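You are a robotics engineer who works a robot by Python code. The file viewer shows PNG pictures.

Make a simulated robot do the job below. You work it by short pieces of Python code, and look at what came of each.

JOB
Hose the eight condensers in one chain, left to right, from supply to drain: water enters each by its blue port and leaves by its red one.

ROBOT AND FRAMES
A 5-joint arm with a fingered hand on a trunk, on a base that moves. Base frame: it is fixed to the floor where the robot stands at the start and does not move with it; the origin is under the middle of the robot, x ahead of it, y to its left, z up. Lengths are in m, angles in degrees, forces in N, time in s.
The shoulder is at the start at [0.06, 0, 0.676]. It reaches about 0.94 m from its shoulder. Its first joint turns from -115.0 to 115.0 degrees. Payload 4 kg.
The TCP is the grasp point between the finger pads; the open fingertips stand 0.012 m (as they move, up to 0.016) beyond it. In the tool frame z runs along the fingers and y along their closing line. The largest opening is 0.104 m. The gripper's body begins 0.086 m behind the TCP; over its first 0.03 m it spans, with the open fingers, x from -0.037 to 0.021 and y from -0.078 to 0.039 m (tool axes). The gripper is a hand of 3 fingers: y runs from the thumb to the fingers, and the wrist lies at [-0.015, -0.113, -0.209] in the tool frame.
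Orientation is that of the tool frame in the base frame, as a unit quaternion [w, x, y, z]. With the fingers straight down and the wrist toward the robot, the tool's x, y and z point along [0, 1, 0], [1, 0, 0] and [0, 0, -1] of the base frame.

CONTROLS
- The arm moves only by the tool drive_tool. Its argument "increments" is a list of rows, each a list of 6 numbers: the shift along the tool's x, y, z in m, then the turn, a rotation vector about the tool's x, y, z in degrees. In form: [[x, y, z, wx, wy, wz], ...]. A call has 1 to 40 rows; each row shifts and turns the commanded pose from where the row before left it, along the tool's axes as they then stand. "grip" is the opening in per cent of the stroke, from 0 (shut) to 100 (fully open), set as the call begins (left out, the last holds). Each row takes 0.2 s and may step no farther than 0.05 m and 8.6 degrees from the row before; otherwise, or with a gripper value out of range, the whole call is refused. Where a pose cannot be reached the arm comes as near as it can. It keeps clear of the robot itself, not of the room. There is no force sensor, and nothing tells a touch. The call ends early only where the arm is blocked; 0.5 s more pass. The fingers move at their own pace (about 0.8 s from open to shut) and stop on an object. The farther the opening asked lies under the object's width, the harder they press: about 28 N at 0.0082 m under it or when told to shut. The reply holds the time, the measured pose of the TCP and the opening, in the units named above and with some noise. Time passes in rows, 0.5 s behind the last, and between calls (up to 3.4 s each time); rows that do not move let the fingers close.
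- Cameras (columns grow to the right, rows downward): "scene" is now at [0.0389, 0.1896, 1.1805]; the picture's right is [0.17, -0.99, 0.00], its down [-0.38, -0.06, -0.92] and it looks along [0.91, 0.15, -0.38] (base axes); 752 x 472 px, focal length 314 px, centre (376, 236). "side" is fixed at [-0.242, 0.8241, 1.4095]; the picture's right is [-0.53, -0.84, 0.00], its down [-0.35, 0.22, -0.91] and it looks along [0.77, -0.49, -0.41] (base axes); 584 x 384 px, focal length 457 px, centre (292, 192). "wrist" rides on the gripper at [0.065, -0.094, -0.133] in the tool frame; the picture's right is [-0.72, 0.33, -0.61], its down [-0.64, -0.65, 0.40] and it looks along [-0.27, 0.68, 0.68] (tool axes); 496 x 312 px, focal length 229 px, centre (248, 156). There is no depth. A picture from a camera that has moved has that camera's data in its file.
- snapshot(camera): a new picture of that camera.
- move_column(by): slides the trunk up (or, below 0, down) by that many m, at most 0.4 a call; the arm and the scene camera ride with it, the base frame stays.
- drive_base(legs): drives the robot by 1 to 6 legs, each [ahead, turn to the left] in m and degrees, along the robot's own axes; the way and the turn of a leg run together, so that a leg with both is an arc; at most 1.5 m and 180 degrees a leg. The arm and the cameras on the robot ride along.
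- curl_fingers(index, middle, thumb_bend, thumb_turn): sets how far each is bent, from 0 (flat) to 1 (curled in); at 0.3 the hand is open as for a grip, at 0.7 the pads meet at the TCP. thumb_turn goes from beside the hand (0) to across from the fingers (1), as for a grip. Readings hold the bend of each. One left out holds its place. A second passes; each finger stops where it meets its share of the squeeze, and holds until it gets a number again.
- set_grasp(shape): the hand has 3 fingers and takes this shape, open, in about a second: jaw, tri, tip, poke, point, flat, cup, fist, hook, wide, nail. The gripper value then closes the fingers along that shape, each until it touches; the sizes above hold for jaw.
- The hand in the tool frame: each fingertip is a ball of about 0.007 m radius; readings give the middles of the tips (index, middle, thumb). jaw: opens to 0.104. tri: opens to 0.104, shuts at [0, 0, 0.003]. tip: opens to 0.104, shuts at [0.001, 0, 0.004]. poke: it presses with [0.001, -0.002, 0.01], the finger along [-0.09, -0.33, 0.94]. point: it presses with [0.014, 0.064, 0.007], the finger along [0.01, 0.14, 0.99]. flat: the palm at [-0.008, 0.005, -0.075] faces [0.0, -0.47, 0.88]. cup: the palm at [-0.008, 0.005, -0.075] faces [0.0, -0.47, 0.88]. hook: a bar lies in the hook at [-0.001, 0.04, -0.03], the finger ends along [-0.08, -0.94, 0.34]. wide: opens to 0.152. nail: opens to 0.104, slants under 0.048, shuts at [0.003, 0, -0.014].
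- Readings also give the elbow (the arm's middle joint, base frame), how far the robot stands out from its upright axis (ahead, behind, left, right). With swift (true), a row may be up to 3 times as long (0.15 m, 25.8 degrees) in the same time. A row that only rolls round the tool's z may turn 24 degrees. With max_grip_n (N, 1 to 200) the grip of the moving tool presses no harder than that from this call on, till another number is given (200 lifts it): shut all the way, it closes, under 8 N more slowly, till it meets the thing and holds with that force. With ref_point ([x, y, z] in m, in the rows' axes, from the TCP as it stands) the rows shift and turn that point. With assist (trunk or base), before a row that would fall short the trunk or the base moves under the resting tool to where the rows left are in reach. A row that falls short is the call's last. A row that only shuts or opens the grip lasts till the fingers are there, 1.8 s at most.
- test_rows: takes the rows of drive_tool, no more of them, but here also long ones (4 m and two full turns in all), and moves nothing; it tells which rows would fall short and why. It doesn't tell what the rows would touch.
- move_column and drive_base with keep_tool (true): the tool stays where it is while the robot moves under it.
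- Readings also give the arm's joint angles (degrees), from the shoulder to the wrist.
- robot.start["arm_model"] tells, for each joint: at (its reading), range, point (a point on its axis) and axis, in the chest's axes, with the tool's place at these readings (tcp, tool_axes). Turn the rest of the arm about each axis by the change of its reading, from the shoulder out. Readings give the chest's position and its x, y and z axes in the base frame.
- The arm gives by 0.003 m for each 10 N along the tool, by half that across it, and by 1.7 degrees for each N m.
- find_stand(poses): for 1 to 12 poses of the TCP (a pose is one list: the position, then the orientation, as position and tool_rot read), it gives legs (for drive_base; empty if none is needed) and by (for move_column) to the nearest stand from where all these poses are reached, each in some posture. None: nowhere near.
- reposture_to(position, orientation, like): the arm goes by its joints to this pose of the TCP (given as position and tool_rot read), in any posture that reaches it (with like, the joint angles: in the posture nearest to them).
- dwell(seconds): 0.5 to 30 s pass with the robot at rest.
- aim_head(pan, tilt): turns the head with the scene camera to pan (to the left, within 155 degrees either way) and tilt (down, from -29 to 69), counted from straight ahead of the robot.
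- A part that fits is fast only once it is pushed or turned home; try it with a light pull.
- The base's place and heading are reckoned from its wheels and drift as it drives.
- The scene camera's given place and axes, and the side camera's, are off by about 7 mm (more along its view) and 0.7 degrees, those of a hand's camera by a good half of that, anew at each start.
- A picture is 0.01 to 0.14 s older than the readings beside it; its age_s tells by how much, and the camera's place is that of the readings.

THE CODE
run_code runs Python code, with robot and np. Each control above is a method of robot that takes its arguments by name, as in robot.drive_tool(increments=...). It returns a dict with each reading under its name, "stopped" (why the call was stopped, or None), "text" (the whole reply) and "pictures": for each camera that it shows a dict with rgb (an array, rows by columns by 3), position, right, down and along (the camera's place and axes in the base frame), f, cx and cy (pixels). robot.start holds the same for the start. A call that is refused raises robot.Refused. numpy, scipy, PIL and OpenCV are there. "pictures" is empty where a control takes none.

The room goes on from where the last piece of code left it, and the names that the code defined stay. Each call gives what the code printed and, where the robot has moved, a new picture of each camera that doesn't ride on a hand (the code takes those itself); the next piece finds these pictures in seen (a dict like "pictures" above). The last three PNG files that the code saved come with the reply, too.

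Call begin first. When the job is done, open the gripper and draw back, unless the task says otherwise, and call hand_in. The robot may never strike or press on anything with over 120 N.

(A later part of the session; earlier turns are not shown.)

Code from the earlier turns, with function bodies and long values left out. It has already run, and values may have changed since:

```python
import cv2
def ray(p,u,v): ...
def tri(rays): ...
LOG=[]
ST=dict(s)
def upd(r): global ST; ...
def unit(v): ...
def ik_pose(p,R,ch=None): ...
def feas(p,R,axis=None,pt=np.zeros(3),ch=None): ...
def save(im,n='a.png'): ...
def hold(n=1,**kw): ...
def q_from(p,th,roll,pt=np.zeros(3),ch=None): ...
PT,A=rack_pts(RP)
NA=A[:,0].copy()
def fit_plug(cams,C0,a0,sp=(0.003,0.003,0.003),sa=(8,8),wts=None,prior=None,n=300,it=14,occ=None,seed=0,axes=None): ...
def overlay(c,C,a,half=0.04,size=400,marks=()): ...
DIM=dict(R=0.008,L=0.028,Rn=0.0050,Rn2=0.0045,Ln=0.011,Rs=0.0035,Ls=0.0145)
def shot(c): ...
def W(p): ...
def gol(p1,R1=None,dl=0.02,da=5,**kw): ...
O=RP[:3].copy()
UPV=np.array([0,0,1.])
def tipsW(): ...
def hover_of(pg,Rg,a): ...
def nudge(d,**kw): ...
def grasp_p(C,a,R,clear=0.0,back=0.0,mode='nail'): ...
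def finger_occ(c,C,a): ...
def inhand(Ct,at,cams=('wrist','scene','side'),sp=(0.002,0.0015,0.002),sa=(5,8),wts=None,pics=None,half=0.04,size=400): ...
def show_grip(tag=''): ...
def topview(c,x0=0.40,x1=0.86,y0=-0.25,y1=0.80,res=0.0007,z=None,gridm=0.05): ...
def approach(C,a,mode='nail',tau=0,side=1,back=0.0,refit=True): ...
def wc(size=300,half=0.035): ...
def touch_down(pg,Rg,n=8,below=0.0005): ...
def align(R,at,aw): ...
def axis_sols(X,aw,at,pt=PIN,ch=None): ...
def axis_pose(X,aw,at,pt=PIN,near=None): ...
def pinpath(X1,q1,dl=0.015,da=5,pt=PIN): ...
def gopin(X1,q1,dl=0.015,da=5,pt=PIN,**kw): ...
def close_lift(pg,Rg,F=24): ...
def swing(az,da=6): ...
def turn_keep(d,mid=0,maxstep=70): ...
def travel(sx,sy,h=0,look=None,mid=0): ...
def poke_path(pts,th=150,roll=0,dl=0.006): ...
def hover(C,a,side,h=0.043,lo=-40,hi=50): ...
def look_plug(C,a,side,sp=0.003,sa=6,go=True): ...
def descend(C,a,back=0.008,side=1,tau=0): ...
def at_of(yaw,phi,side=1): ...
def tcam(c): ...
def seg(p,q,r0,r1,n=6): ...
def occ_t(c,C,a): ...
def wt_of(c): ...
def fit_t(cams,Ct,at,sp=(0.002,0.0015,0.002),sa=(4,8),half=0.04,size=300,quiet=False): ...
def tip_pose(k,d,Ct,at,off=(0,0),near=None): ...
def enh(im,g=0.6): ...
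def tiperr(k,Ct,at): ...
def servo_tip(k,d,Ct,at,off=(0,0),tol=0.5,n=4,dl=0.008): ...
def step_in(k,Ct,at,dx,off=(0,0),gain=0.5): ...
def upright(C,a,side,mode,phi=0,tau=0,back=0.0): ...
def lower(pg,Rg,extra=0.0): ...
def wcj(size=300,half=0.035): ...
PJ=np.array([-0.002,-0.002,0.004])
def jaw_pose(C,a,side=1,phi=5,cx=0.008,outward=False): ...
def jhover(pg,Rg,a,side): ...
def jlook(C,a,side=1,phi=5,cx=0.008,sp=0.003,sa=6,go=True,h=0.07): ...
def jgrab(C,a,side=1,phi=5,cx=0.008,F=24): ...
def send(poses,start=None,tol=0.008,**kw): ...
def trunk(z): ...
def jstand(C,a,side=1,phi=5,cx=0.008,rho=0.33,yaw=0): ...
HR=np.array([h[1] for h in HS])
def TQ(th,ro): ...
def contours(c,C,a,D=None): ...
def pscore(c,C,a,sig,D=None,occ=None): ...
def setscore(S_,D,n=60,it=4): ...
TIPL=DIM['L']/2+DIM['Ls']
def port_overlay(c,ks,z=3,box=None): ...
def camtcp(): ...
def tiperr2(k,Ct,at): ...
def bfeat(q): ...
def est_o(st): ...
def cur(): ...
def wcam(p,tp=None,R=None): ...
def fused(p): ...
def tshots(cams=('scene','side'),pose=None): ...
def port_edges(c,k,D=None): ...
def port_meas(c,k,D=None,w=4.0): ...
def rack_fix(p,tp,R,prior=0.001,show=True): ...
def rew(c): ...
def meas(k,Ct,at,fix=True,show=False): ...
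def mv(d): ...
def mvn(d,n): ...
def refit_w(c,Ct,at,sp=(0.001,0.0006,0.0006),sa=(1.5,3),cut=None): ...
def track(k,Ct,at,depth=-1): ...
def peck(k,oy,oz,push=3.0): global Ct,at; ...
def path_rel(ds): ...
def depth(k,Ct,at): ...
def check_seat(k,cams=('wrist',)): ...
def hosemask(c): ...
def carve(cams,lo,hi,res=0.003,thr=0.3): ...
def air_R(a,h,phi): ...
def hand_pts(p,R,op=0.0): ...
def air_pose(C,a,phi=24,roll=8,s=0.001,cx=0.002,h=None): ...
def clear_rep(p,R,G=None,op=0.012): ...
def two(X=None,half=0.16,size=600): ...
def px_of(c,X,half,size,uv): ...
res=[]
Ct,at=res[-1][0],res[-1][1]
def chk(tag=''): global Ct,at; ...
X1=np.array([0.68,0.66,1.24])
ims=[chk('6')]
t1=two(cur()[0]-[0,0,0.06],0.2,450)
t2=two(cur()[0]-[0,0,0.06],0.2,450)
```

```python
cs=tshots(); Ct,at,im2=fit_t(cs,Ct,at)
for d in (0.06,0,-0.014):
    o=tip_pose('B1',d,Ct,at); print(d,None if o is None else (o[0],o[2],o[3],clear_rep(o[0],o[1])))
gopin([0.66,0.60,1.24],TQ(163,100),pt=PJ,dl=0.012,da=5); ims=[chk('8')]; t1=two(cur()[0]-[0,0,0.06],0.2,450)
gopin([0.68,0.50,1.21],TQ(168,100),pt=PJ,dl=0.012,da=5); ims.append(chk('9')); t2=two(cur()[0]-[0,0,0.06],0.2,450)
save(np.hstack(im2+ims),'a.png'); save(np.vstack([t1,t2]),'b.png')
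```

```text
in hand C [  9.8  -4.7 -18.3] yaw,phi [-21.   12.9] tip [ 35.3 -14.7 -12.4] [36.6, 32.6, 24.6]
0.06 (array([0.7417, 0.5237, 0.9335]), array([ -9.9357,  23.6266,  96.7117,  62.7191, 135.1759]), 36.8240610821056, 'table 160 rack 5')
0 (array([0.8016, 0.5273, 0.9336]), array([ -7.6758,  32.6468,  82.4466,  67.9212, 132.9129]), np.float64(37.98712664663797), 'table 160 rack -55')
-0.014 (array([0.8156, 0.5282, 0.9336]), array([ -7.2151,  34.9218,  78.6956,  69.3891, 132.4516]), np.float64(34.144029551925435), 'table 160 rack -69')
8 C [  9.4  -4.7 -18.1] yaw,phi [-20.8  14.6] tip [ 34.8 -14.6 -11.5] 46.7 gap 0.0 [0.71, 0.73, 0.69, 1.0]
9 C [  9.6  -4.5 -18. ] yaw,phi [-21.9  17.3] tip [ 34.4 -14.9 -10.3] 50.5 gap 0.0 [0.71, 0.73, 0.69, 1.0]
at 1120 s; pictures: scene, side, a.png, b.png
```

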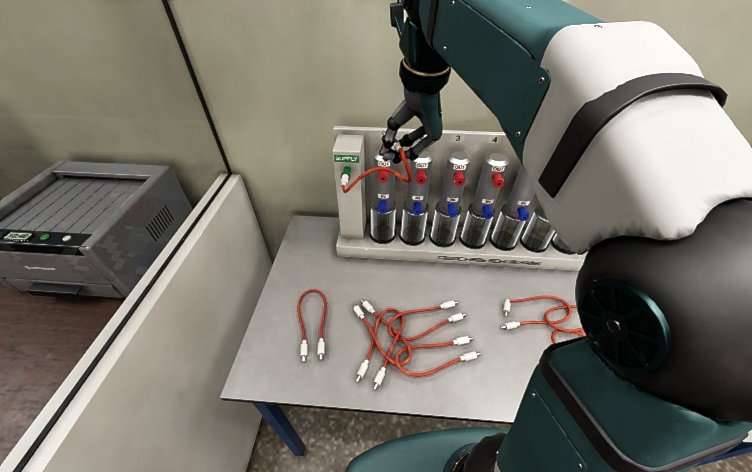

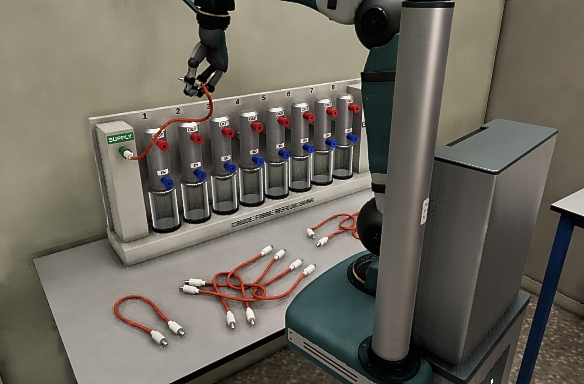

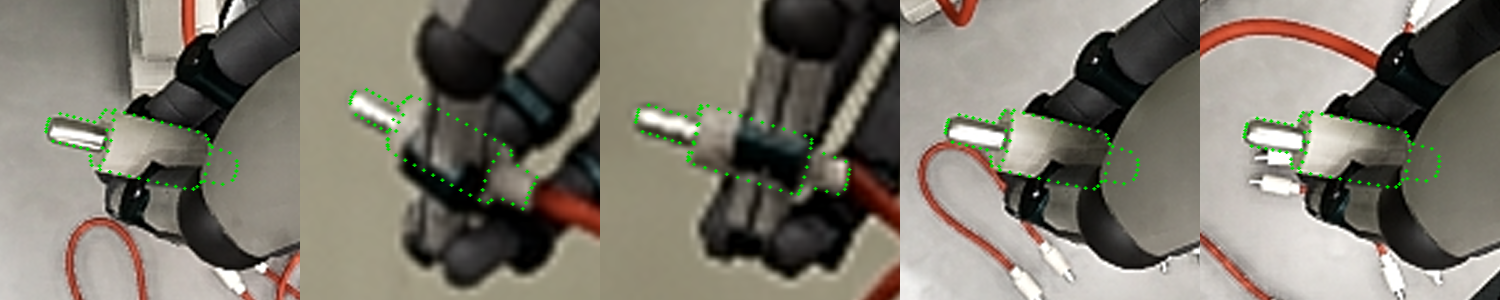

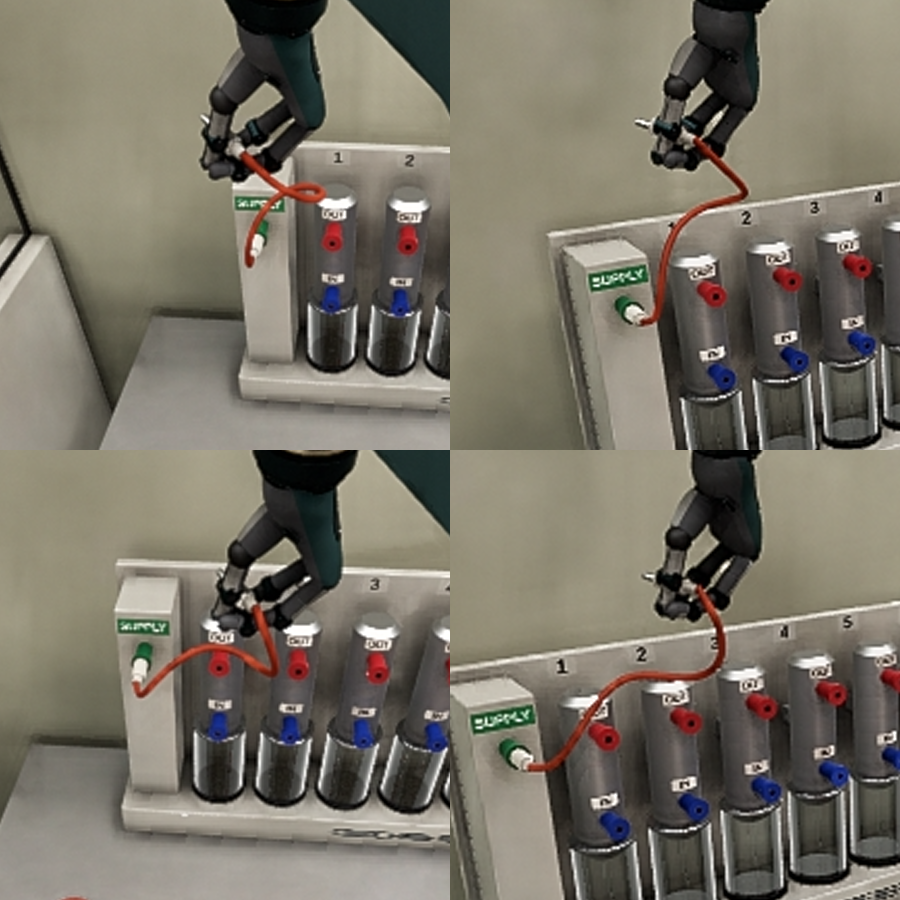

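```python
cS,cD=W(seen['scene']) if 'B' in seen['scene'] else W(shot('scene')),W(shot('side'))
Xb=PT['S']+NA*0.07+UPV*0.08
save(np.hstack([overlay(c,Xb,None,0.1,600,marks=[Xb]) for c in (cS,cD)]),'a.png')
o=tip_pose('B1',-0.014,Ct,at); print(o[2]); Hh=hand_pts(o[0],o[1])
print(np.c_[((Hh-PT['B1'])@A*1000).round(0),HR*1000][[0,5,11,17,18,23,29,35,36,41,47,53,54,57,59,60,62,65,66,67,68,70,73]])
```

```text
[ -7.4129  33.1151  81.8397  65.2795 135.8582]
[[-15.    3.  -26.    7. ]
 [-23.  -12.  -19.    8. ]
 [-34.  -32.  -11.    9. ]
 [-44.  -54.   29.   11. ]
 [-32.   11.  -26.    7. ]
 [-40.   -6.  -19.    8. ]
 [-52.  -25.  -11.    9. ]
 [-63.  -45.   29.   11. ]
 [-14.   22.  -12.    8.8]
 [-17.   15.    9.   10.5]
 [-20.    4.   40.   12. ]
 [-34.  -18.   84.   21. ]
 [-54.  -45.   40.   22. ]
 [-49.  -27.   95.   26.8]
 [-46.  -16.  131.   30. ]
 [-48.  -13.  138.   37. ]
 [-48.  -13.  170.   42.2]
 [-48.  -13.  218.   50. ]
 [ 43.  -23.  157.   18. ]
 [ 41.  -26.  166.   18. ]
 [ 33.  -21.  155.    6. ]
 [ 10.  -21.  149.    6. ]
 [-24.  -21.  141.    6. ]]
at 1120 s; pictures: a.png
```

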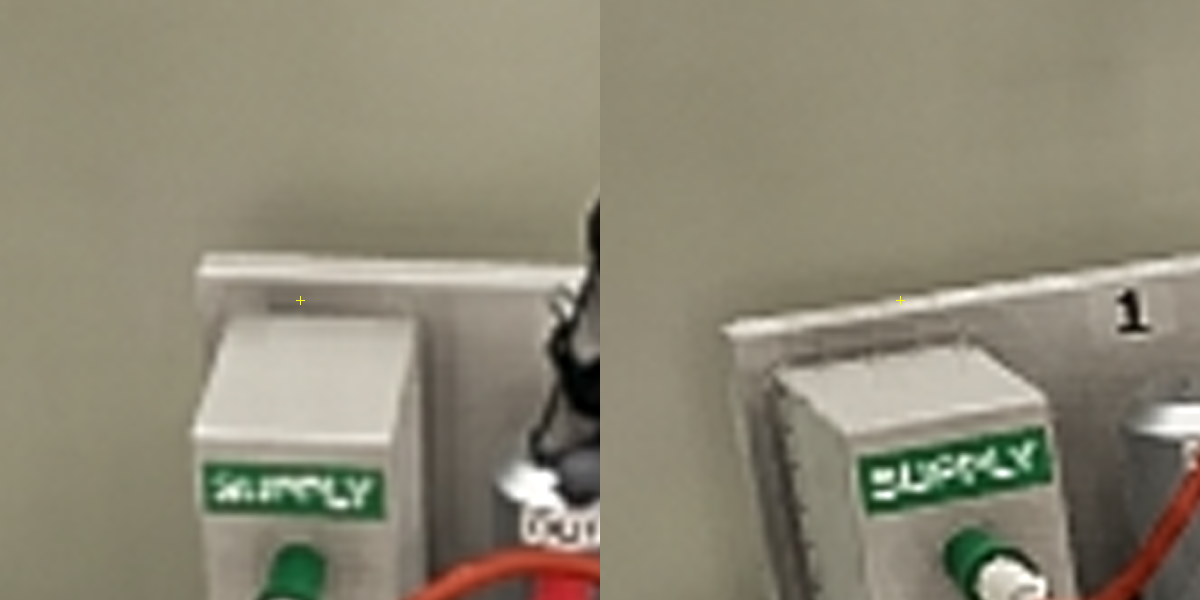

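```python
o=tip_pose('B1',0.06,Ct,at)
gopin([0.70,0.47,1.06],TQ(172,118),pt=PJ,dl=0.015,da=5); ims=[chk('10')]; t1=two(cur()[0],0.2,450)
o=tip_pose('B1',0.06,Ct,at)
gopin(o[0]+o[1]@PJ,o[2],pt=PJ,dl=0.012,da=5); ims.append(chk('11')); t2=two(cur()[0]+[0,0,0.03],0.2,450)
save(np.hstack(ims),'a.png'); save(np.vstack([t1,t2]),'b.png'); save(cv2.resize(shot('wrist')['rgb'],None,fx=2,fy=2,interpolation=cv2.INTER_CUBIC),'c.png')
```

```text
10 C [  9.7  -4.3 -18.3] yaw,phi [-22.3  15. ] tip [ 34.7 -14.9 -11.6] 53.4 gap 0.0 [0.71, 0.73, 0.71, 1.0]
11 C [  9.4  -3.8 -19.1] yaw,phi [-21.4  11.4] tip [ 35.1 -14.  -13.9] 55.9 gap 0.0 [0.71, 0.73, 0.71, 1.0]
at 1128 s; pictures: scene, side, a.png, b.png, c.png
```

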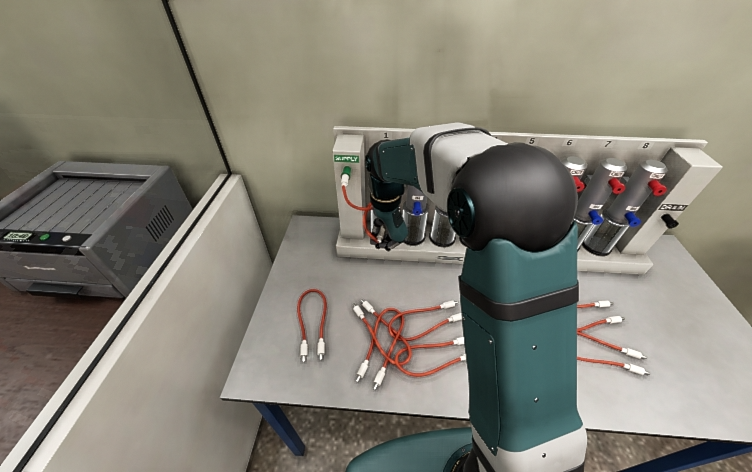

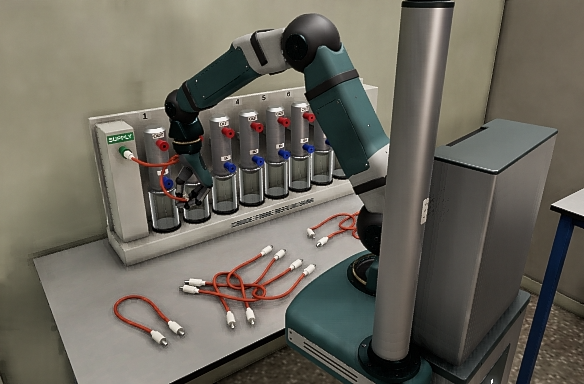

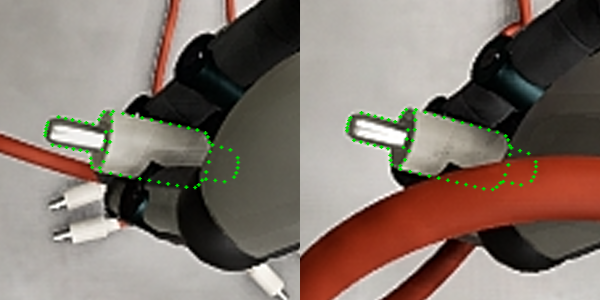

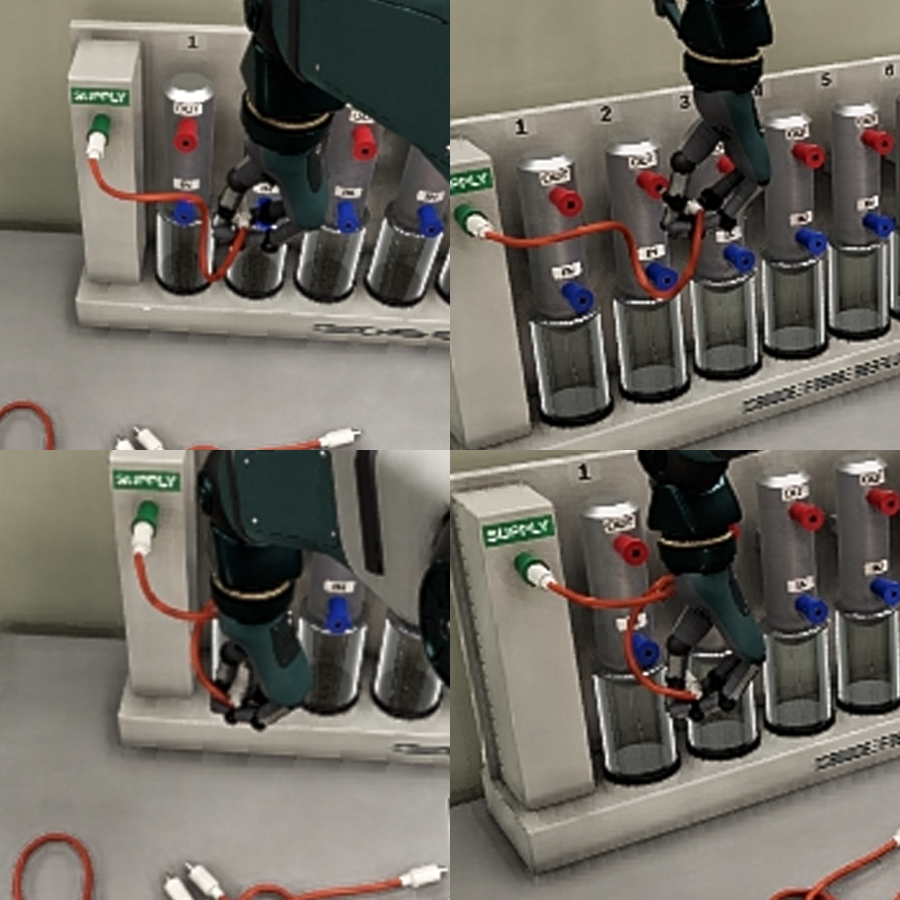

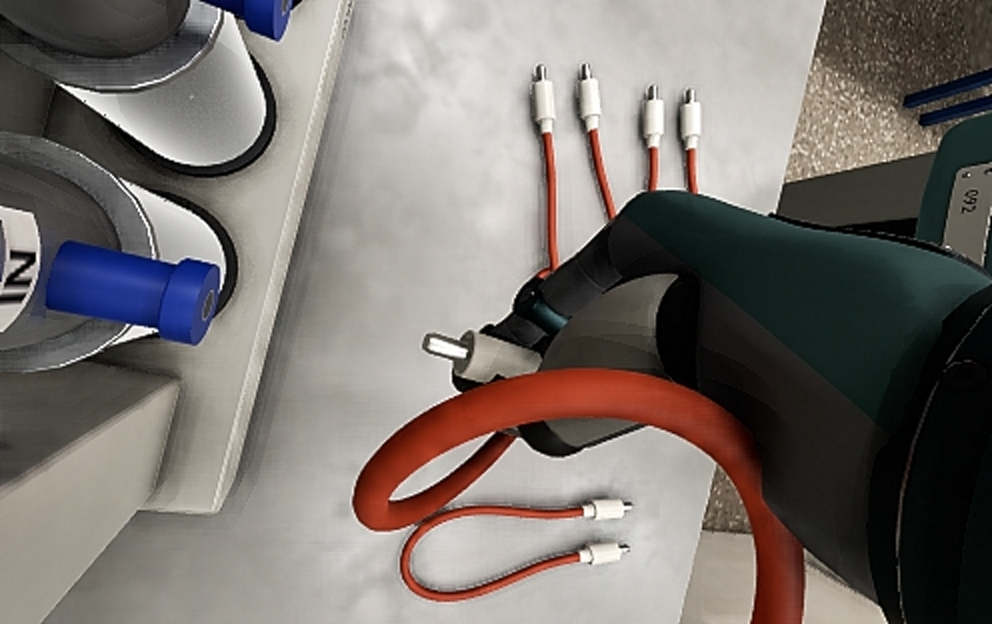

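```python
ims=[]
upd(robot.curl_fingers(middle=0.78)); show_grip(); ims.append(chk('m78'))
save(np.hstack(ims),'a.png'); save(two(cur()[0],0.06,450),'b.png')
```

```text
 gap 0.0 [[7.4, 2.1, 4.8], [-11.9, 0.0, -3.0], [-1.4, -2.3, -0.2]] [0.71, 0.73, 0.71, 1.0]
m78 C [  7.6  -0.7 -23.2] yaw,phi [-22.4  -1. ] tip [ 33.5 -11.4 -23.6] 48.9 gap 0.0 [0.71, 0.73, 0.71, 1.0]
at 1133 s; pictures: scene, side, a.png, b.png
```

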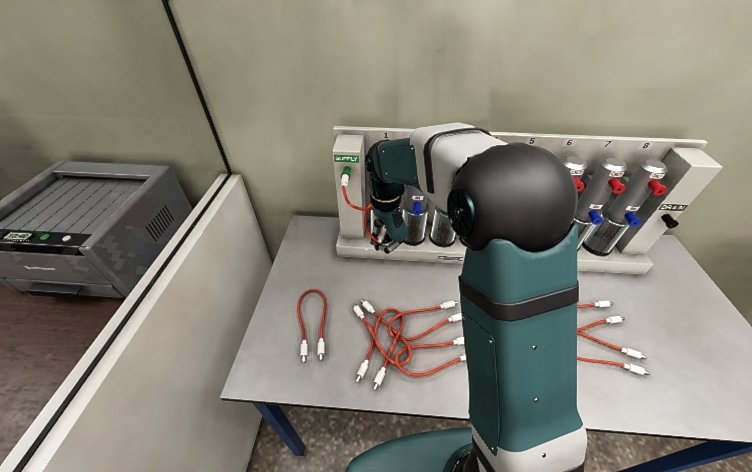

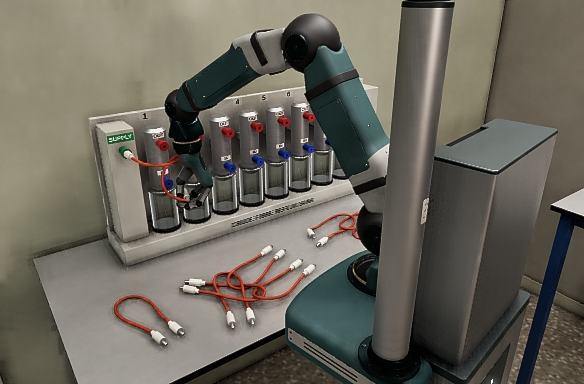

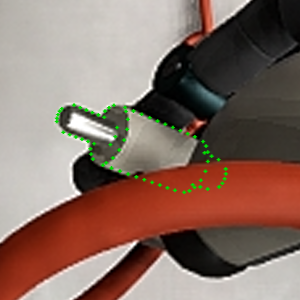

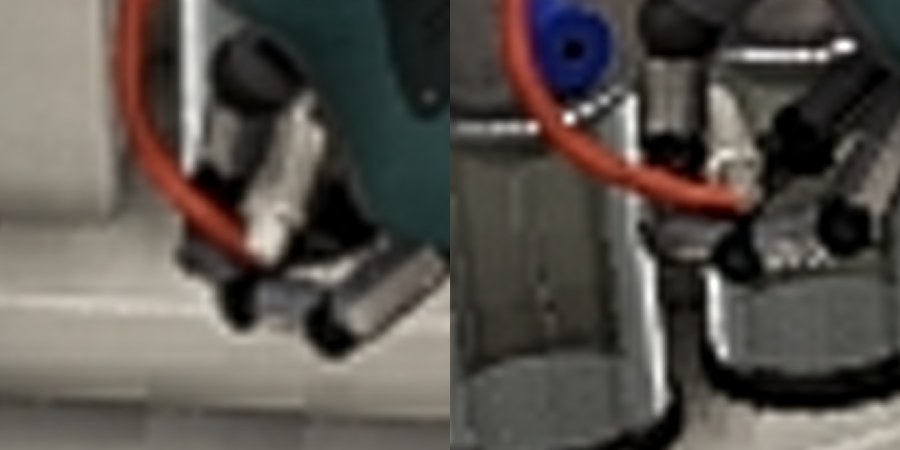

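```python
gopin([0.73,0.53,0.84],TQ(172,80),pt=PJ,dl=0.012,da=5); im0=two(cur()[0],0.12,400)
hold(2,grip=35); hold(3); im1=two(cur()[0],0.12,400)
gopin([0.72,0.45,0.88],TQ(165,60),pt=PJ,dl=0.012,da=5); im2=two([0.75,0.55,0.88],0.16,400)
save(np.vstack([im0,im1,im2]),'a.png')
```

```text
at 1144 s; pictures: scene, side, a.png
```

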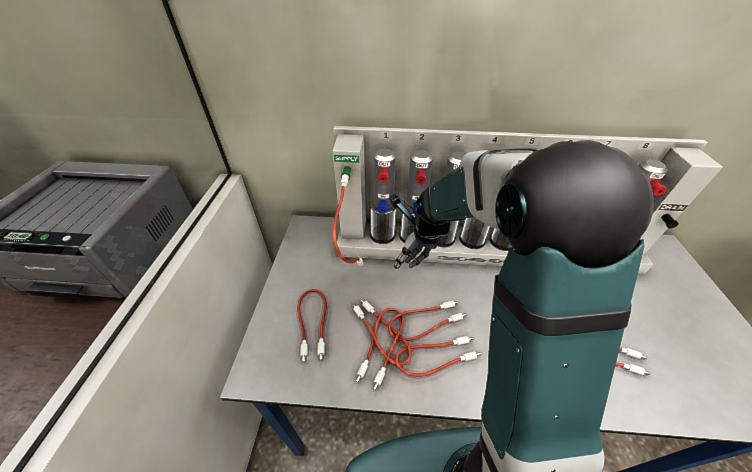

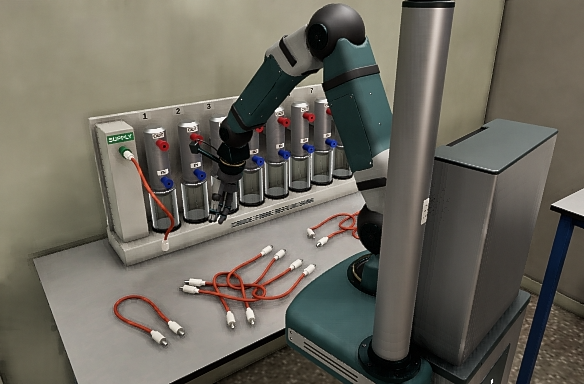

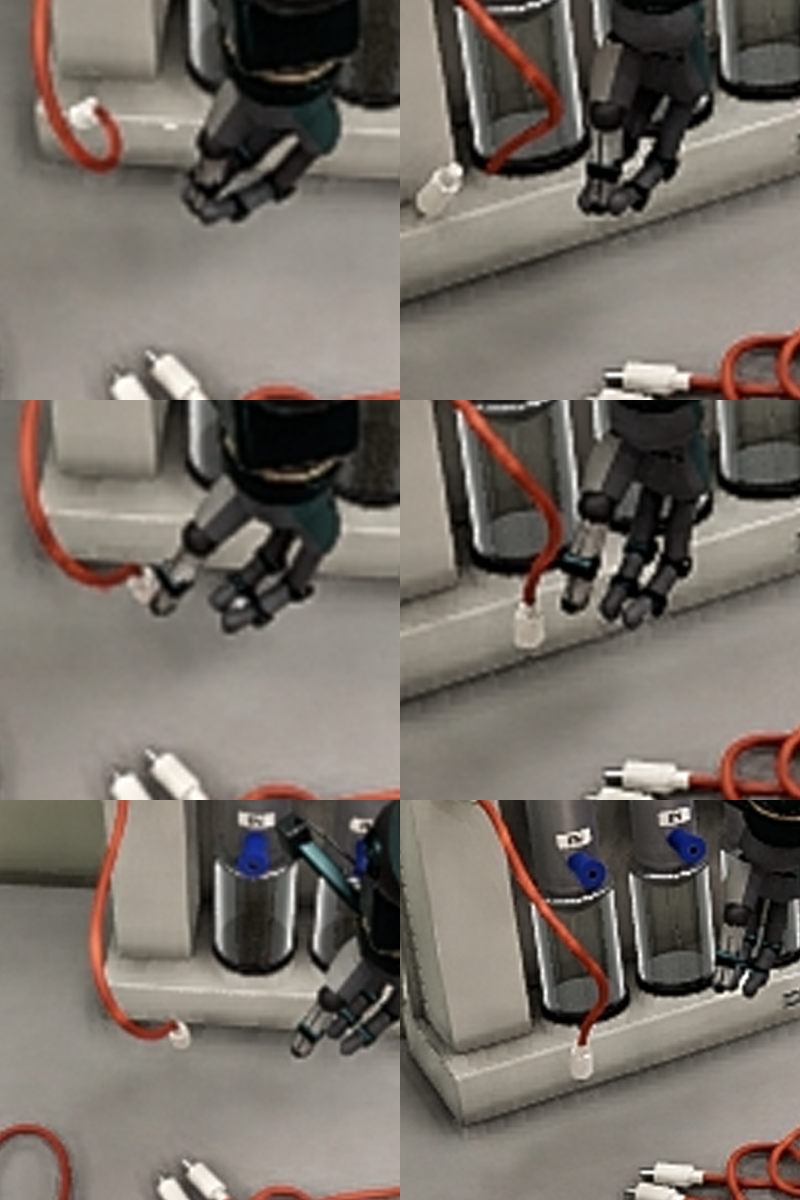

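```python
gopin([0.725,0.48,0.86],TQ(125,-60),pt=PJ,dl=0.015,da=8)
gopin([0.725,0.50,0.83],TQ(112,-95),pt=PJ,dl=0.015,da=8,grip=30); upd(robot.dwell(seconds=3))
cams=[W(shot('wrist')),W(shot('side')),W(shot('scene'))]
X=np.array([0.775,0.56,0.81])
save(np.hstack([overlay(c,X,None,0.06,450,marks=[X]) for c in cams]),'a.png')
```

```text
at 1153 s; pictures: scene, side, a.png
```

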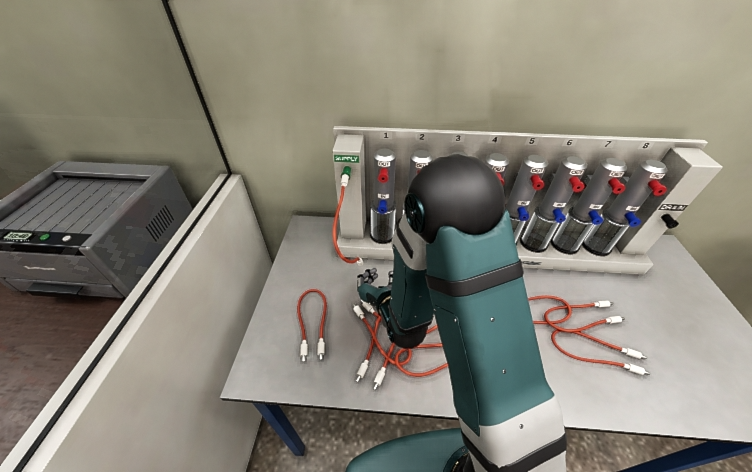

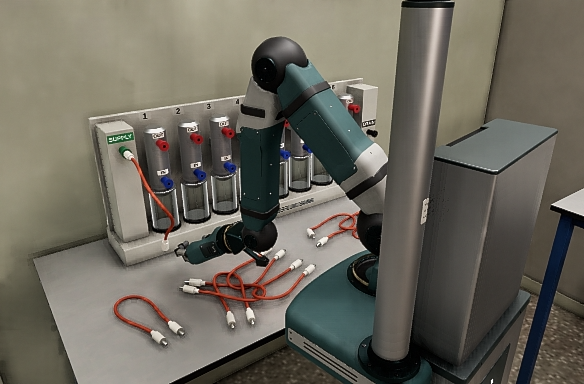

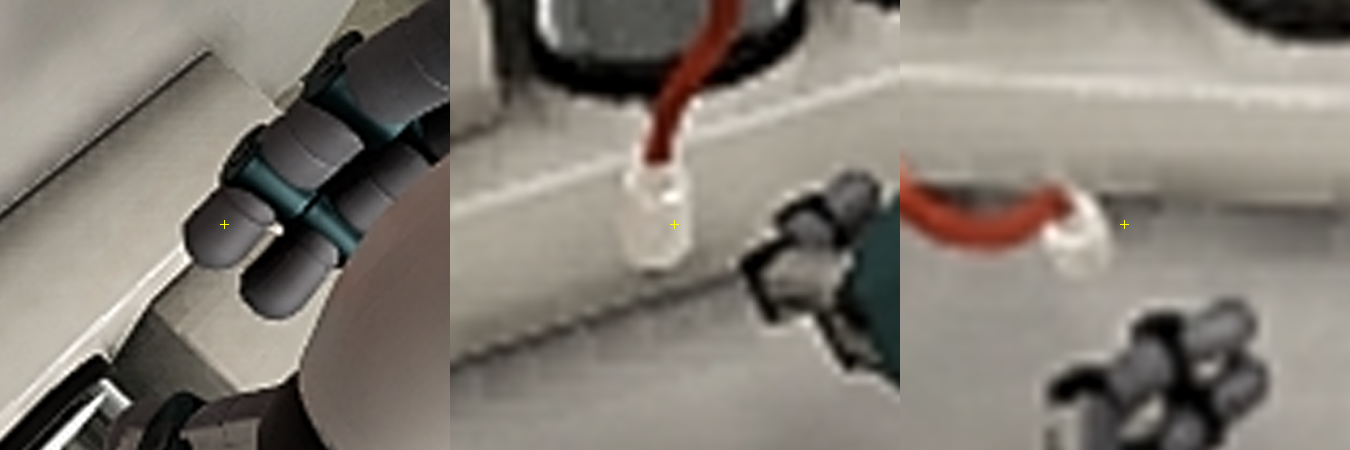

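```python
gopin([0.735,0.515,0.865],TQ(115,-95),pt=PJ,dl=0.012,da=8); hold(2)
cams=[W(shot('wrist'))]+cams[1:]
Xc,rs=tri([ray(c,*px_of(c,X,0.06,450,uv)) for c,uv in zip(cams[1:],[(206,228),(180,240)])]); print(Xc,rs)
save(np.hstack([overlay(c,Xc,None,0.06,450,marks=[Xc]) for c in cams]),'a.png')
```

```text
[0.7598 0.5691 0.8198] [0.0002, 0.0002]
at 1154 s; pictures: scene, side, a.png
```

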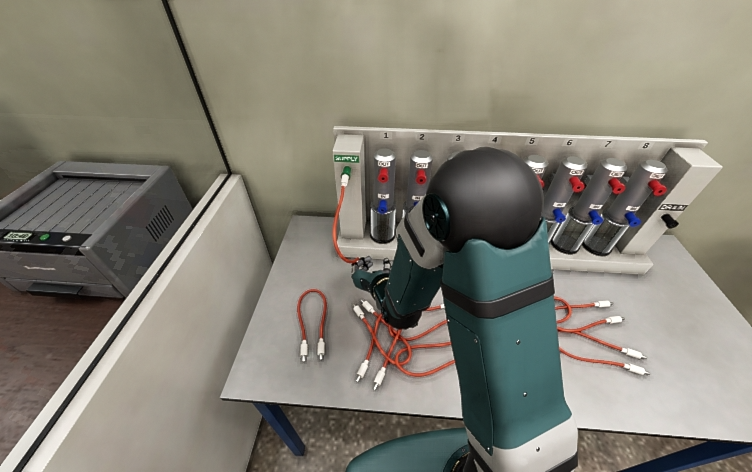

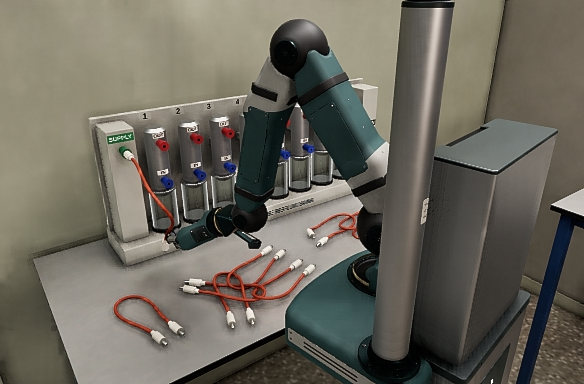

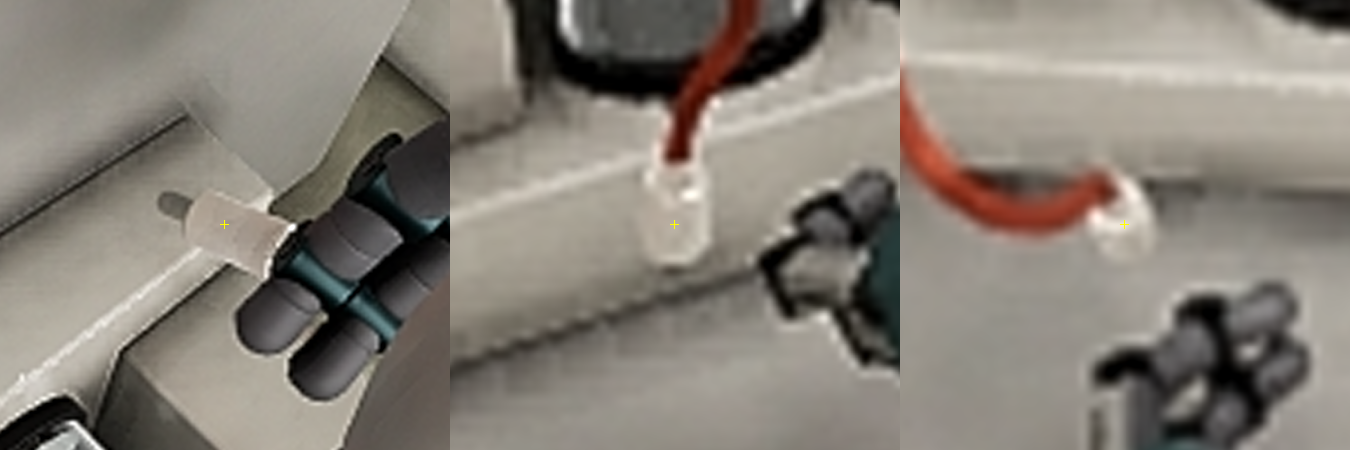

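```python
C,a,sc_=fit_plug(cams,Xc,unit([0.4,-0.1,-1.]),sp=(0.003,0.003,0.003),sa=(10,10),wts=[1,0.5,0.6],axes=np.array([1.,0,0])); print(C,a,sc_,'before rack',-(C-O)@NA)
save(np.hstack([overlay(c,C,a,0.05,400) for c in cams]),'a.png')
G=carve(cams[1:],[0.64,0.5,0.78],[0.83,0.68,1.06]); print(len(G))
for z in np.arange(0.82,1.0,0.02):
    g=G[np.abs(G[:,2]-z)<0.01]
    if len(g): print(round(z,2),len(g),g.mean(0).round(3),g.min(0)[:2].round(3),g.max(0)[:2].round(3))
for phi in (5,15,30):
  for ro in (0,10,20):
   try:
    h,p,R=air_pose(C,a,phi,ro,0.0035,0.006); Hh=hand_pts(p,R,0.012)
    print(phi,ro,'h %.0f'%h,ik_pose(p,R)[0].round(0),clear_rep(p,R,G),'cam',Hh[66].round(3),'wrist',Hh[65].round(3))
   except Exception as e: print(phi,ro,e)
```

```text
[0.7568 0.5686 0.8266] [ 0.3922 -0.0505 -0.9185] [33.6, 26.5, 34.1] before rack 0.07709279142348568
1756
0.84 1 [0.745 0.572 0.849] [0.745 0.572] [0.745 0.572]
0.86 55 [0.731 0.572 0.862] [0.718 0.566] [0.745 0.578]
0.88 147 [0.714 0.572 0.88 ] [0.697 0.563] [0.73  0.581]
0.9 186 [0.696 0.57  0.9  ] [0.682 0.56 ] [0.712 0.581]
0.92 110 [0.68  0.567 0.919] [0.667 0.56 ] [0.694 0.578]
0.94 87 [0.661 0.572 0.939] [0.649 0.563] [0.679 0.578]
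0.96 116 [0.649 0.58  0.96 ] [0.64  0.572] [0.661 0.59 ]
0.98 104 [0.648 0.592 0.98 ] [0.64  0.581] [0.664 0.599]
1.0 211 [0.667 0.602 1.   ] [0.64  0.593] [0.715 0.611]
5 0 h -5 [ -19.   64.  123. -111. -102.] table -49 rack 67 hose 15 cam [0.631 0.474 0.722] wrist [0.539 0.474 0.781]
5 10 h -3 [ -19.   60.  126. -104. -110.] table -29 rack 66 hose 18 cam [0.628 0.46  0.742] wrist [0.536 0.472 0.801]
5 20 h -1 [ -19.   57.  128.  -96. -119.] table -7 rack 66 hose 18 cam [0.626 0.447 0.764] wrist [0.534 0.471 0.821]
15 0 h -4 [ -19.   57.  128. -101.  -96.] table -26 rack 68 hose 16 cam [0.616 0.473 0.744] wrist [0.535 0.47  0.819]
15 10 h -3 [ -19.   53.  130.  -93. -104.] table -5 rack 68 hose 19 cam [0.614 0.459 0.764] wrist [0.534 0.471 0.839]
15 20 h -1 [ -19.   49.  132.  -84. -113.] table 18 rack 69 hose 18 cam [0.615 0.448 0.787] wrist [0.536 0.472 0.858]
30 0 h -4 [-19.  47. 133. -83. -87.] table 12 rack 68 hose 17 cam [0.597 0.475 0.78 ] wrist [0.538 0.471 0.873]
30 10 h -3 [-19.  43. 133. -74. -95.] table 31 rack 68 hose 20 cam [0.599 0.463 0.8  ] wrist [0.542 0.475 0.893]
30 20 h -2 [ -19.   39.  133.  -64. -104.] table 52 rack 69 hose 18 cam [0.604 0.453 0.822] wrist [0.546 0.479 0.912]
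at 1154 s; pictures: a.png
```

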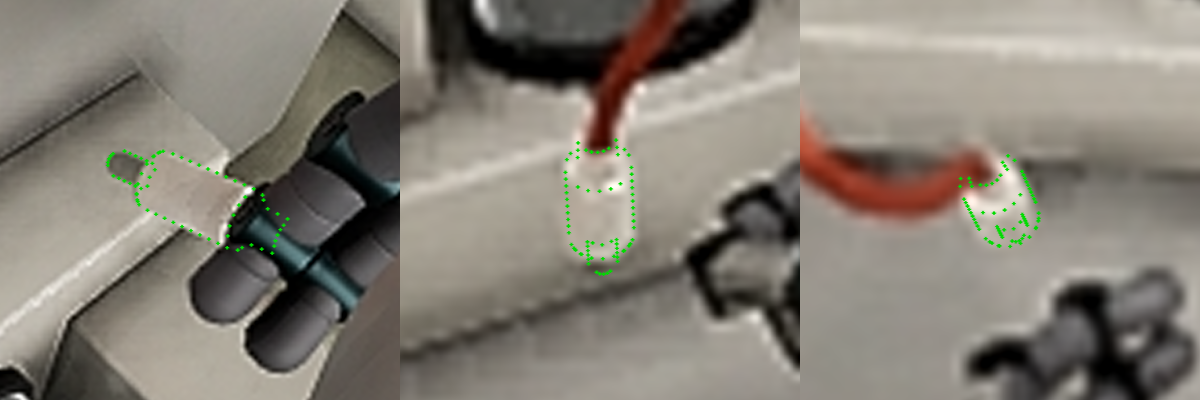

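```python
gopin([0.74,0.47,0.92],TQ(140,-60),pt=PJ,dl=0.015,da=8)
gopin([0.72,0.45,1.08],TQ(160,40),pt=PJ,dl=0.02,da=8)
Ct=np.array([0.0015,-0.0005,0.0037]); at=at_of(0,6)
o=tip_pose('S',-0.0142,Ct,at); print(o[0],o[2],o[3],clear_rep(o[0],o[1]))
pg,Rg=o[0],o[1]
pp,Rp=feas(pg-Rg[:,2]*0.045,Rg); print(ik_pose(pp,Rp)[0])
gopin(pp+Rp@PJ+[-0.03,-0.01,0.03],ik_pose(pp,Rp)[0],pt=PJ,dl=0.02,da=8)
gol(pp,Rp,dl=0.012); hold(2)
im=check_seat('S'); save(im,'a.png'); save(two(PT['S'],0.12,450),'b.png')
```

```text
[0.8159 0.6073 1.0532] [-13.2493  32.7284  63.5495  78.482  117.8048] 20.57307267455466 table 278 rack -57
[-10.8726  29.6227  62.8808  82.2612 115.438 ]
S gap to face -0.8 mm [ 0.8 -0.2 -0.1] [14.5]
at 1166 s; pictures: scene, side, a.png, b.png
```

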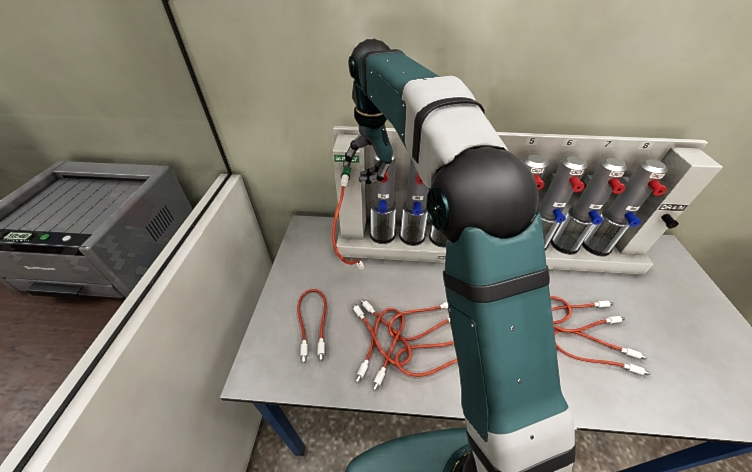

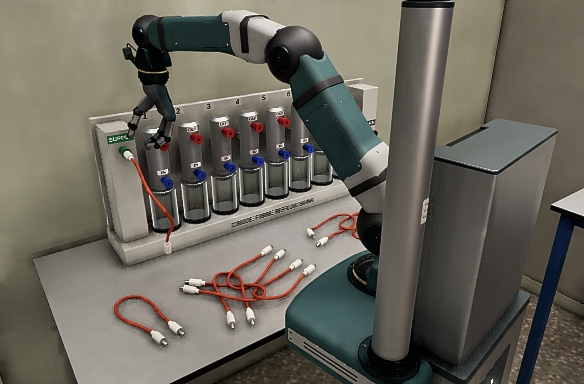

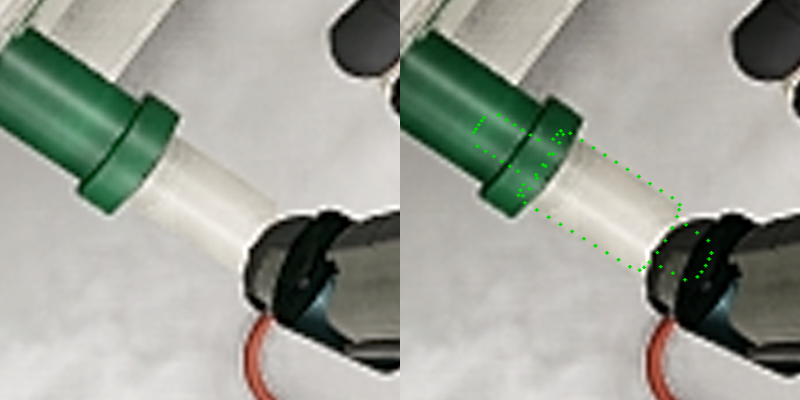

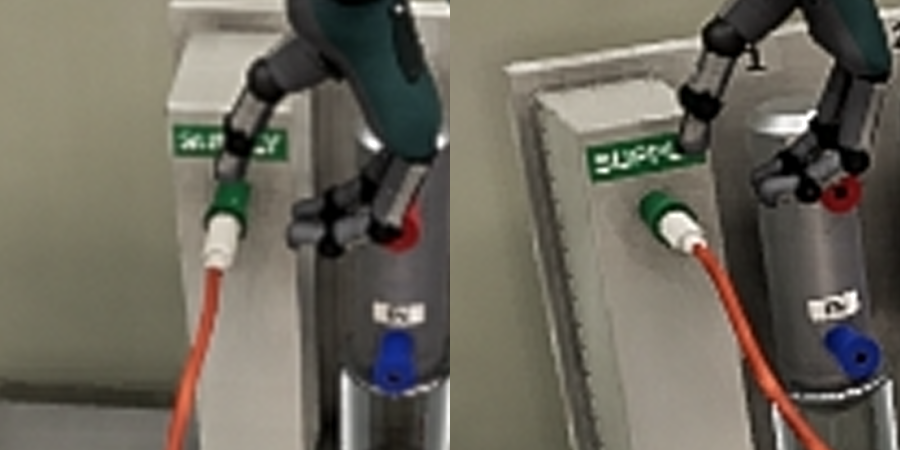

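```python
gol(pg,Rg,dl=0.008); hold(1)
for i in range(3):
    e=meas('S',Ct,at)[0]-[14.2,0,0]; print(e.round(2), tiperr('S',Ct,at))
    if np.abs(e).max()<0.4: break
    mv(-e*0.8)
ims=[wcj(400)]
hold(1,grip=0,max_grip_n=28); hold(4); show_grip('shut'); ims.append(wcj(400))
e,p_,tp,R=meas('S',Ct,at); print(e.round(2))
Ct=R.T@(PT['S']-NA*DIM['L']/2-tp); at=R.T@NA; print((Ct*1000).round(1),np.degrees([np.arcsin(at[1]),np.arctan2(at[2],at[0])]))
C_,a_,e,e2,ang,sc_,im=track('S',Ct,at); print(e.round(1),e2.round(1),ang,sc_)
ims.append(cv2.resize(im,(400,400)))
save(np.hstack(ims),'a.png')
```

```text
[-2.74  0.53  0.39] (array([14.2741,  0.4993,  0.6329]), array([0.2, 0.1]))
[-0.29 -0.25  0.12] (array([17.0265, -0.6998,  1.0401]), array([0.2, 0.2]))
shut gap 0.0105 [[1.9, 12.4, 2.7], [-11.0, 12.6, 3.1], [0.0, -11.0, 1.7]] [0.67, 0.67, 0.67, 1.0]
[14.57 -0.28  1.1 ]
[ 1.  -0.1  4.7] [0.2082 5.9882]
[14.1 -0.   0. ] [14.3  0.5  0.4] [-1.0547  0.6136] 15.1
at 1173 s; pictures: scene, side, a.png
```

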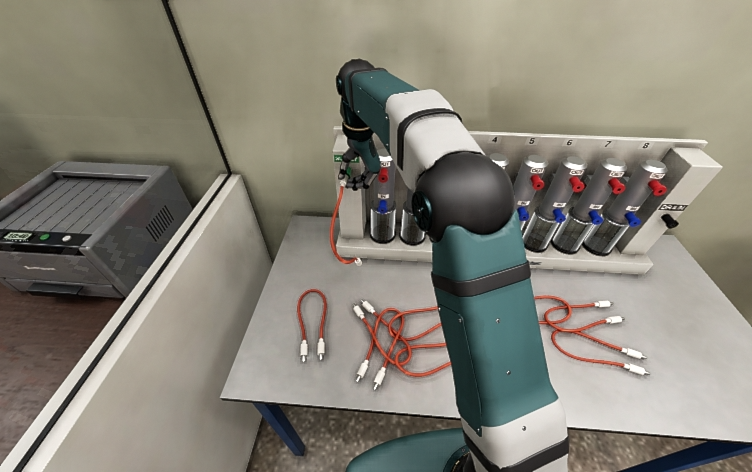

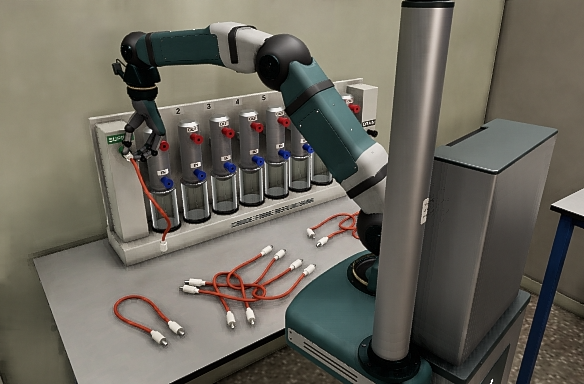

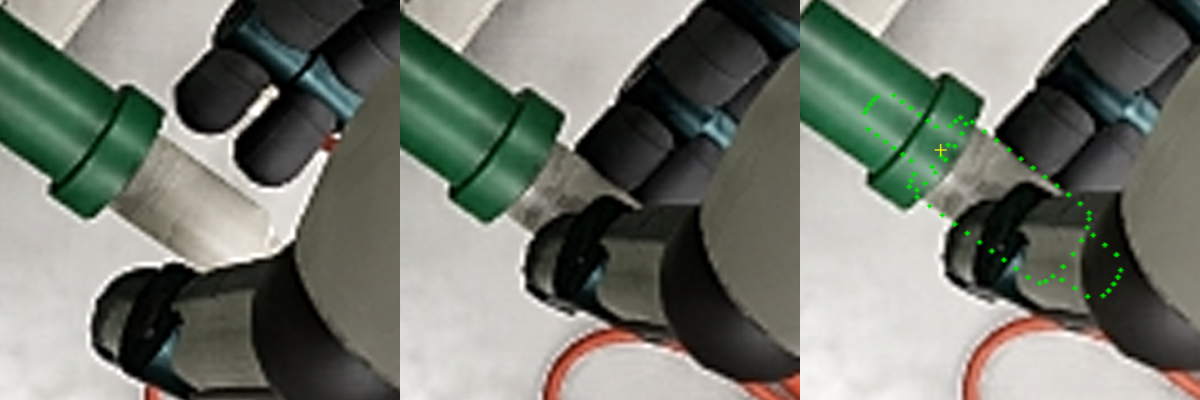

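```python
last=None
for r in LOG:
    g=r.get('finger_gap'); 
    if g is None or 'fingertips' not in r: continue
    T=np.array(r['fingertips'])*1000
    if 0.003<g<0.017 and (last is None or np.abs(T-last).max()>1.6) and r['clock']>600:
        print(r['clock'],g,T.round(1).tolist(),r['bend'],np.round(r['position'],3)); last=T
```

```text
640.1 0.0101 [[3.0, 11.3, -13.8], [-8.7, -4.0, -53.2], [2.5, -13.7, -14.8]] [0.74, 0.97, 0.5, 1.0] [0.519 0.178 0.746]
641.1 0.0101 [[3.0, 11.3, -13.8], [-9.7, -2.2, -59.2], [2.5, -13.7, -14.8]] [0.74, 1.0, 0.5, 1.0] [0.519 0.178 0.746]
648.4 0.0101 [[3.6, 11.5, -13.6], [-9.1, -2.3, -59.6], [3.0, -11.7, -16.9]] [0.74, 1.0, 0.5, 1.0] [0.618 0.216 1.106]
693.4 0.0075 [[2.8, 10.3, -13.1], [-9.3, -2.2, -58.9], [3.5, -13.6, -16.1]] [0.74, 1.0, 0.5, 1.0] [0.801 0.524 0.94 ]
696.3 0.0082 [[2.8, 10.3, -13.1], [-9.3, -2.2, -58.9], [5.3, -13.0, -17.9]] [0.74, 1.0, 0.5, 1.0] [0.804 0.524 0.939]
697.0 0.0077 [[3.3, 9.8, -14.3], [-9.3, -2.2, -58.9], [4.3, -10.7, -17.5]] [0.75, 1.0, 1.0, 1.0] [0.81  0.526 0.94 ]
731.7 0.0122 [[6.4, 14.4, 5.2], [-11.0, 13.5, 4.0], [0.2, -15.3, 2.5]] [0.64, 0.66, 0.64, 1.0] [0.741 0.502 0.763]
732.5 0.0093 [[0.5, 11.0, 4.5], [-10.8, 9.3, 2.1], [-0.9, -13.1, 3.1]] [0.67, 0.69, 0.65, 1.0] [0.74  0.502 0.762]
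733.8 0.008 [[5.1, 11.4, 3.7], [-11.2, 11.3, 4.3], [-0.9, -13.2, 3.1]] [0.67, 0.67, 0.65, 1.0] [0.74  0.504 0.788]
738.9 0.0057 [[6.4, 7.0, 4.3], [-11.8, 13.8, 4.3], [-4.0, -11.6, 2.8]] [0.7, 0.65, 0.66, 1.0] [0.74  0.503 0.79 ]
810.0 0.0083 [[6.6, 10.6, 5.9], [-10.8, 11.5, 4.3], [0.0, -15.3, 3.8]] [0.65, 0.67, 0.65, 1.0] [0.527 0.18  0.763]
810.9 0.0046 [[8.7, 6.5, 3.4], [-10.4, 9.8, 3.3], [-1.0, -14.5, 3.3]] [0.7, 0.68, 0.66, 1.0] [0.528 0.18  0.763]
819.3 0.0035 [[8.0, 6.3, 3.8], [-10.3, 9.8, 3.7], [-3.6, -13.2, 2.9]] [0.7, 0.67, 0.66, 1.0] [0.547 0.247 1.133]
828.7 0.0079 [[6.3, 16.6, 5.6], [-10.5, 11.2, 3.7], [3.1, -5.1, 1.2]] [0.61, 0.67, 0.68, 1.0] [0.578 0.2   0.805]
829.6 0.008 [[5.8, 17.8, 6.2], [-12.9, 17.0, 5.9], [-1.7, -1.6, -0.6]] [0.59, 0.61, 0.75, 1.0] [0.578 0.2   0.805]
830.6 0.0092 [[6.6, 21.3, 5.3], [-11.3, 16.3, 4.7], [-0.5, -2.2, 0.3]] [0.59, 0.62, 0.75, 1.0] [0.578 0.2   0.805]
831.5 0.0077 [[6.8, 16.9, 4.0], [-10.8, 14.8, 5.5], [0.3, -4.5, -0.9]] [0.62, 0.64, 0.75, 1.0] [0.578 0.2   0.805]
832.3 0.0077 [[6.8, 16.9, 4.0], [-10.8, 14.8, 5.5], [-0.8, -5.5, 1.3]] [0.63, 0.64, 0.67, 1.0] [0.578 0.2   0.805]
887.3 0.0079 [[6.0, 16.2, 3.2], [-10.8, 14.8, 5.5], [-3.0, -4.8, 0.7]] [0.64, 0.64, 0.67, 1.0] [0.789 0.537 0.958]
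892.9 0.0102 [[6.0, 19.1, 3.2], [-10.5, 16.4, 4.9], [-4.4, -4.2, -0.2]] [0.62, 0.62, 0.75, 1.0] [0.782 0.536 0.958]
988.1 0.01 [[6.5, 18.6, 5.0], [-10.5, 16.4, 4.9], [-4.7, -3.7, 0.1]] [0.6, 0.62, 0.75, 1.0] [0.792 0.631 1.056]
1034.8 0.0094 [[5.9, 10.2, 4.0], [-11.2, 10.9, 4.1], [0.0, -13.9, 2.8]] [0.67, 0.67, 0.66, 1.0] [0.796 0.561 0.795]
1035.6 0.0054 [[4.9, -2.0, 0.0], [-11.6, 16.4, 6.4], [-2.7, -7.9, 1.1]] [0.73, 0.62, 0.68, 1.0] [0.796 0.56  0.795]
1037.3 0.0045 [[4.9, 0.1, 1.6], [-12.5, 14.7, 5.1], [-2.2, -7.7, 2.4]] [0.73, 0.64, 0.68, 1.0] [0.766 0.565 0.816]
1172.4 0.0099 [[13.3, 10.9, 3.0], [-11.3, 11.8, 2.6], [4.5, -10.6, 1.9]] [0.66, 0.67, 0.67, 1.0] [0.794 0.622 1.053]
1173.2 0.0105 [[1.9, 12.4, 2.7], [-11.0, 12.6, 3.1], [0.0, -11.0, 1.7]] [0.67, 0.67, 0.67, 1.0] [0.8   0.624 1.054]
at 1173 s; pictures: none, as the robot has not moved
```

```python
for i in range(3): hold(1); show_grip()
ims=[]
for d in (3,3,4,8):
    mvn([-d,0,0],2); C_,a_,e,e2,ang,sc_,im=track('S',Ct,at); print(e.round(1),e2.round(1),ang.round(1),sc_); show_grip(); ims.append(im)
save(np.hstack(ims),'a.png')
```

```text
gap 0.0105 [[1.9, 12.4, 2.7], [-11.0, 12.6, 3.1], [0.0, -11.0, 1.7]] [0.67, 0.67, 0.67, 1.0]
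 gap 0.0105 [[1.9, 12.4, 2.7], [-11.0, 12.6, 3.1], [0.0, -11.0, 1.7]] [0.67, 0.67, 0.67, 1.0]
 gap 0.0105 [[1.9, 12.4, 2.7], [-11.0, 12.6, 3.1], [-0.3, -9.9, 2.6]] [0.67, 0.67, 0.67, 1.0]
[10.4 -4.4  1.1] [10.5 -3.7  1. ] [ 0.6 -0.2] 10.7
 gap 0.0094 [[5.8, 5.5, 1.7], [-10.4, 10.0, 1.4], [-2.0, 5.0, -4.0]] [0.71, 0.7, 0.73, 1.0]
[ 7.5 -3.7  0.4] [ 9.1 -6.4  1.8] [-3.9  2.8] 16.1
 gap 0.0 [[5.9, 11.1, 3.5], [-10.9, 9.2, 3.5], [-1.1, 6.6, -0.9]] [0.67, 0.68, 0.71, 1.0]
[ 4.1 -3.2 -0. ] [ 3.7 -5.  -0.8] [-1.8 -1.5] 13.1
 gap 0.0 [[7.2, 10.7, 3.8], [-10.7, 7.8, 4.6], [0.5, 7.4, -1.8]] [0.67, 0.69, 0.72, 1.0]
[-4.5 -1.6 -0.2] [-3.5 -0.6 -0.4] [ 0.8 -0.2] 19.4
 gap 0.0 [[7.9, 8.2, 3.9], [-12.3, 7.1, 4.2], [-0.7, 7.2, -1.5]] [0.69, 0.7, 0.71, 1.0]
at 1179 s; pictures: scene, side, a.png
```

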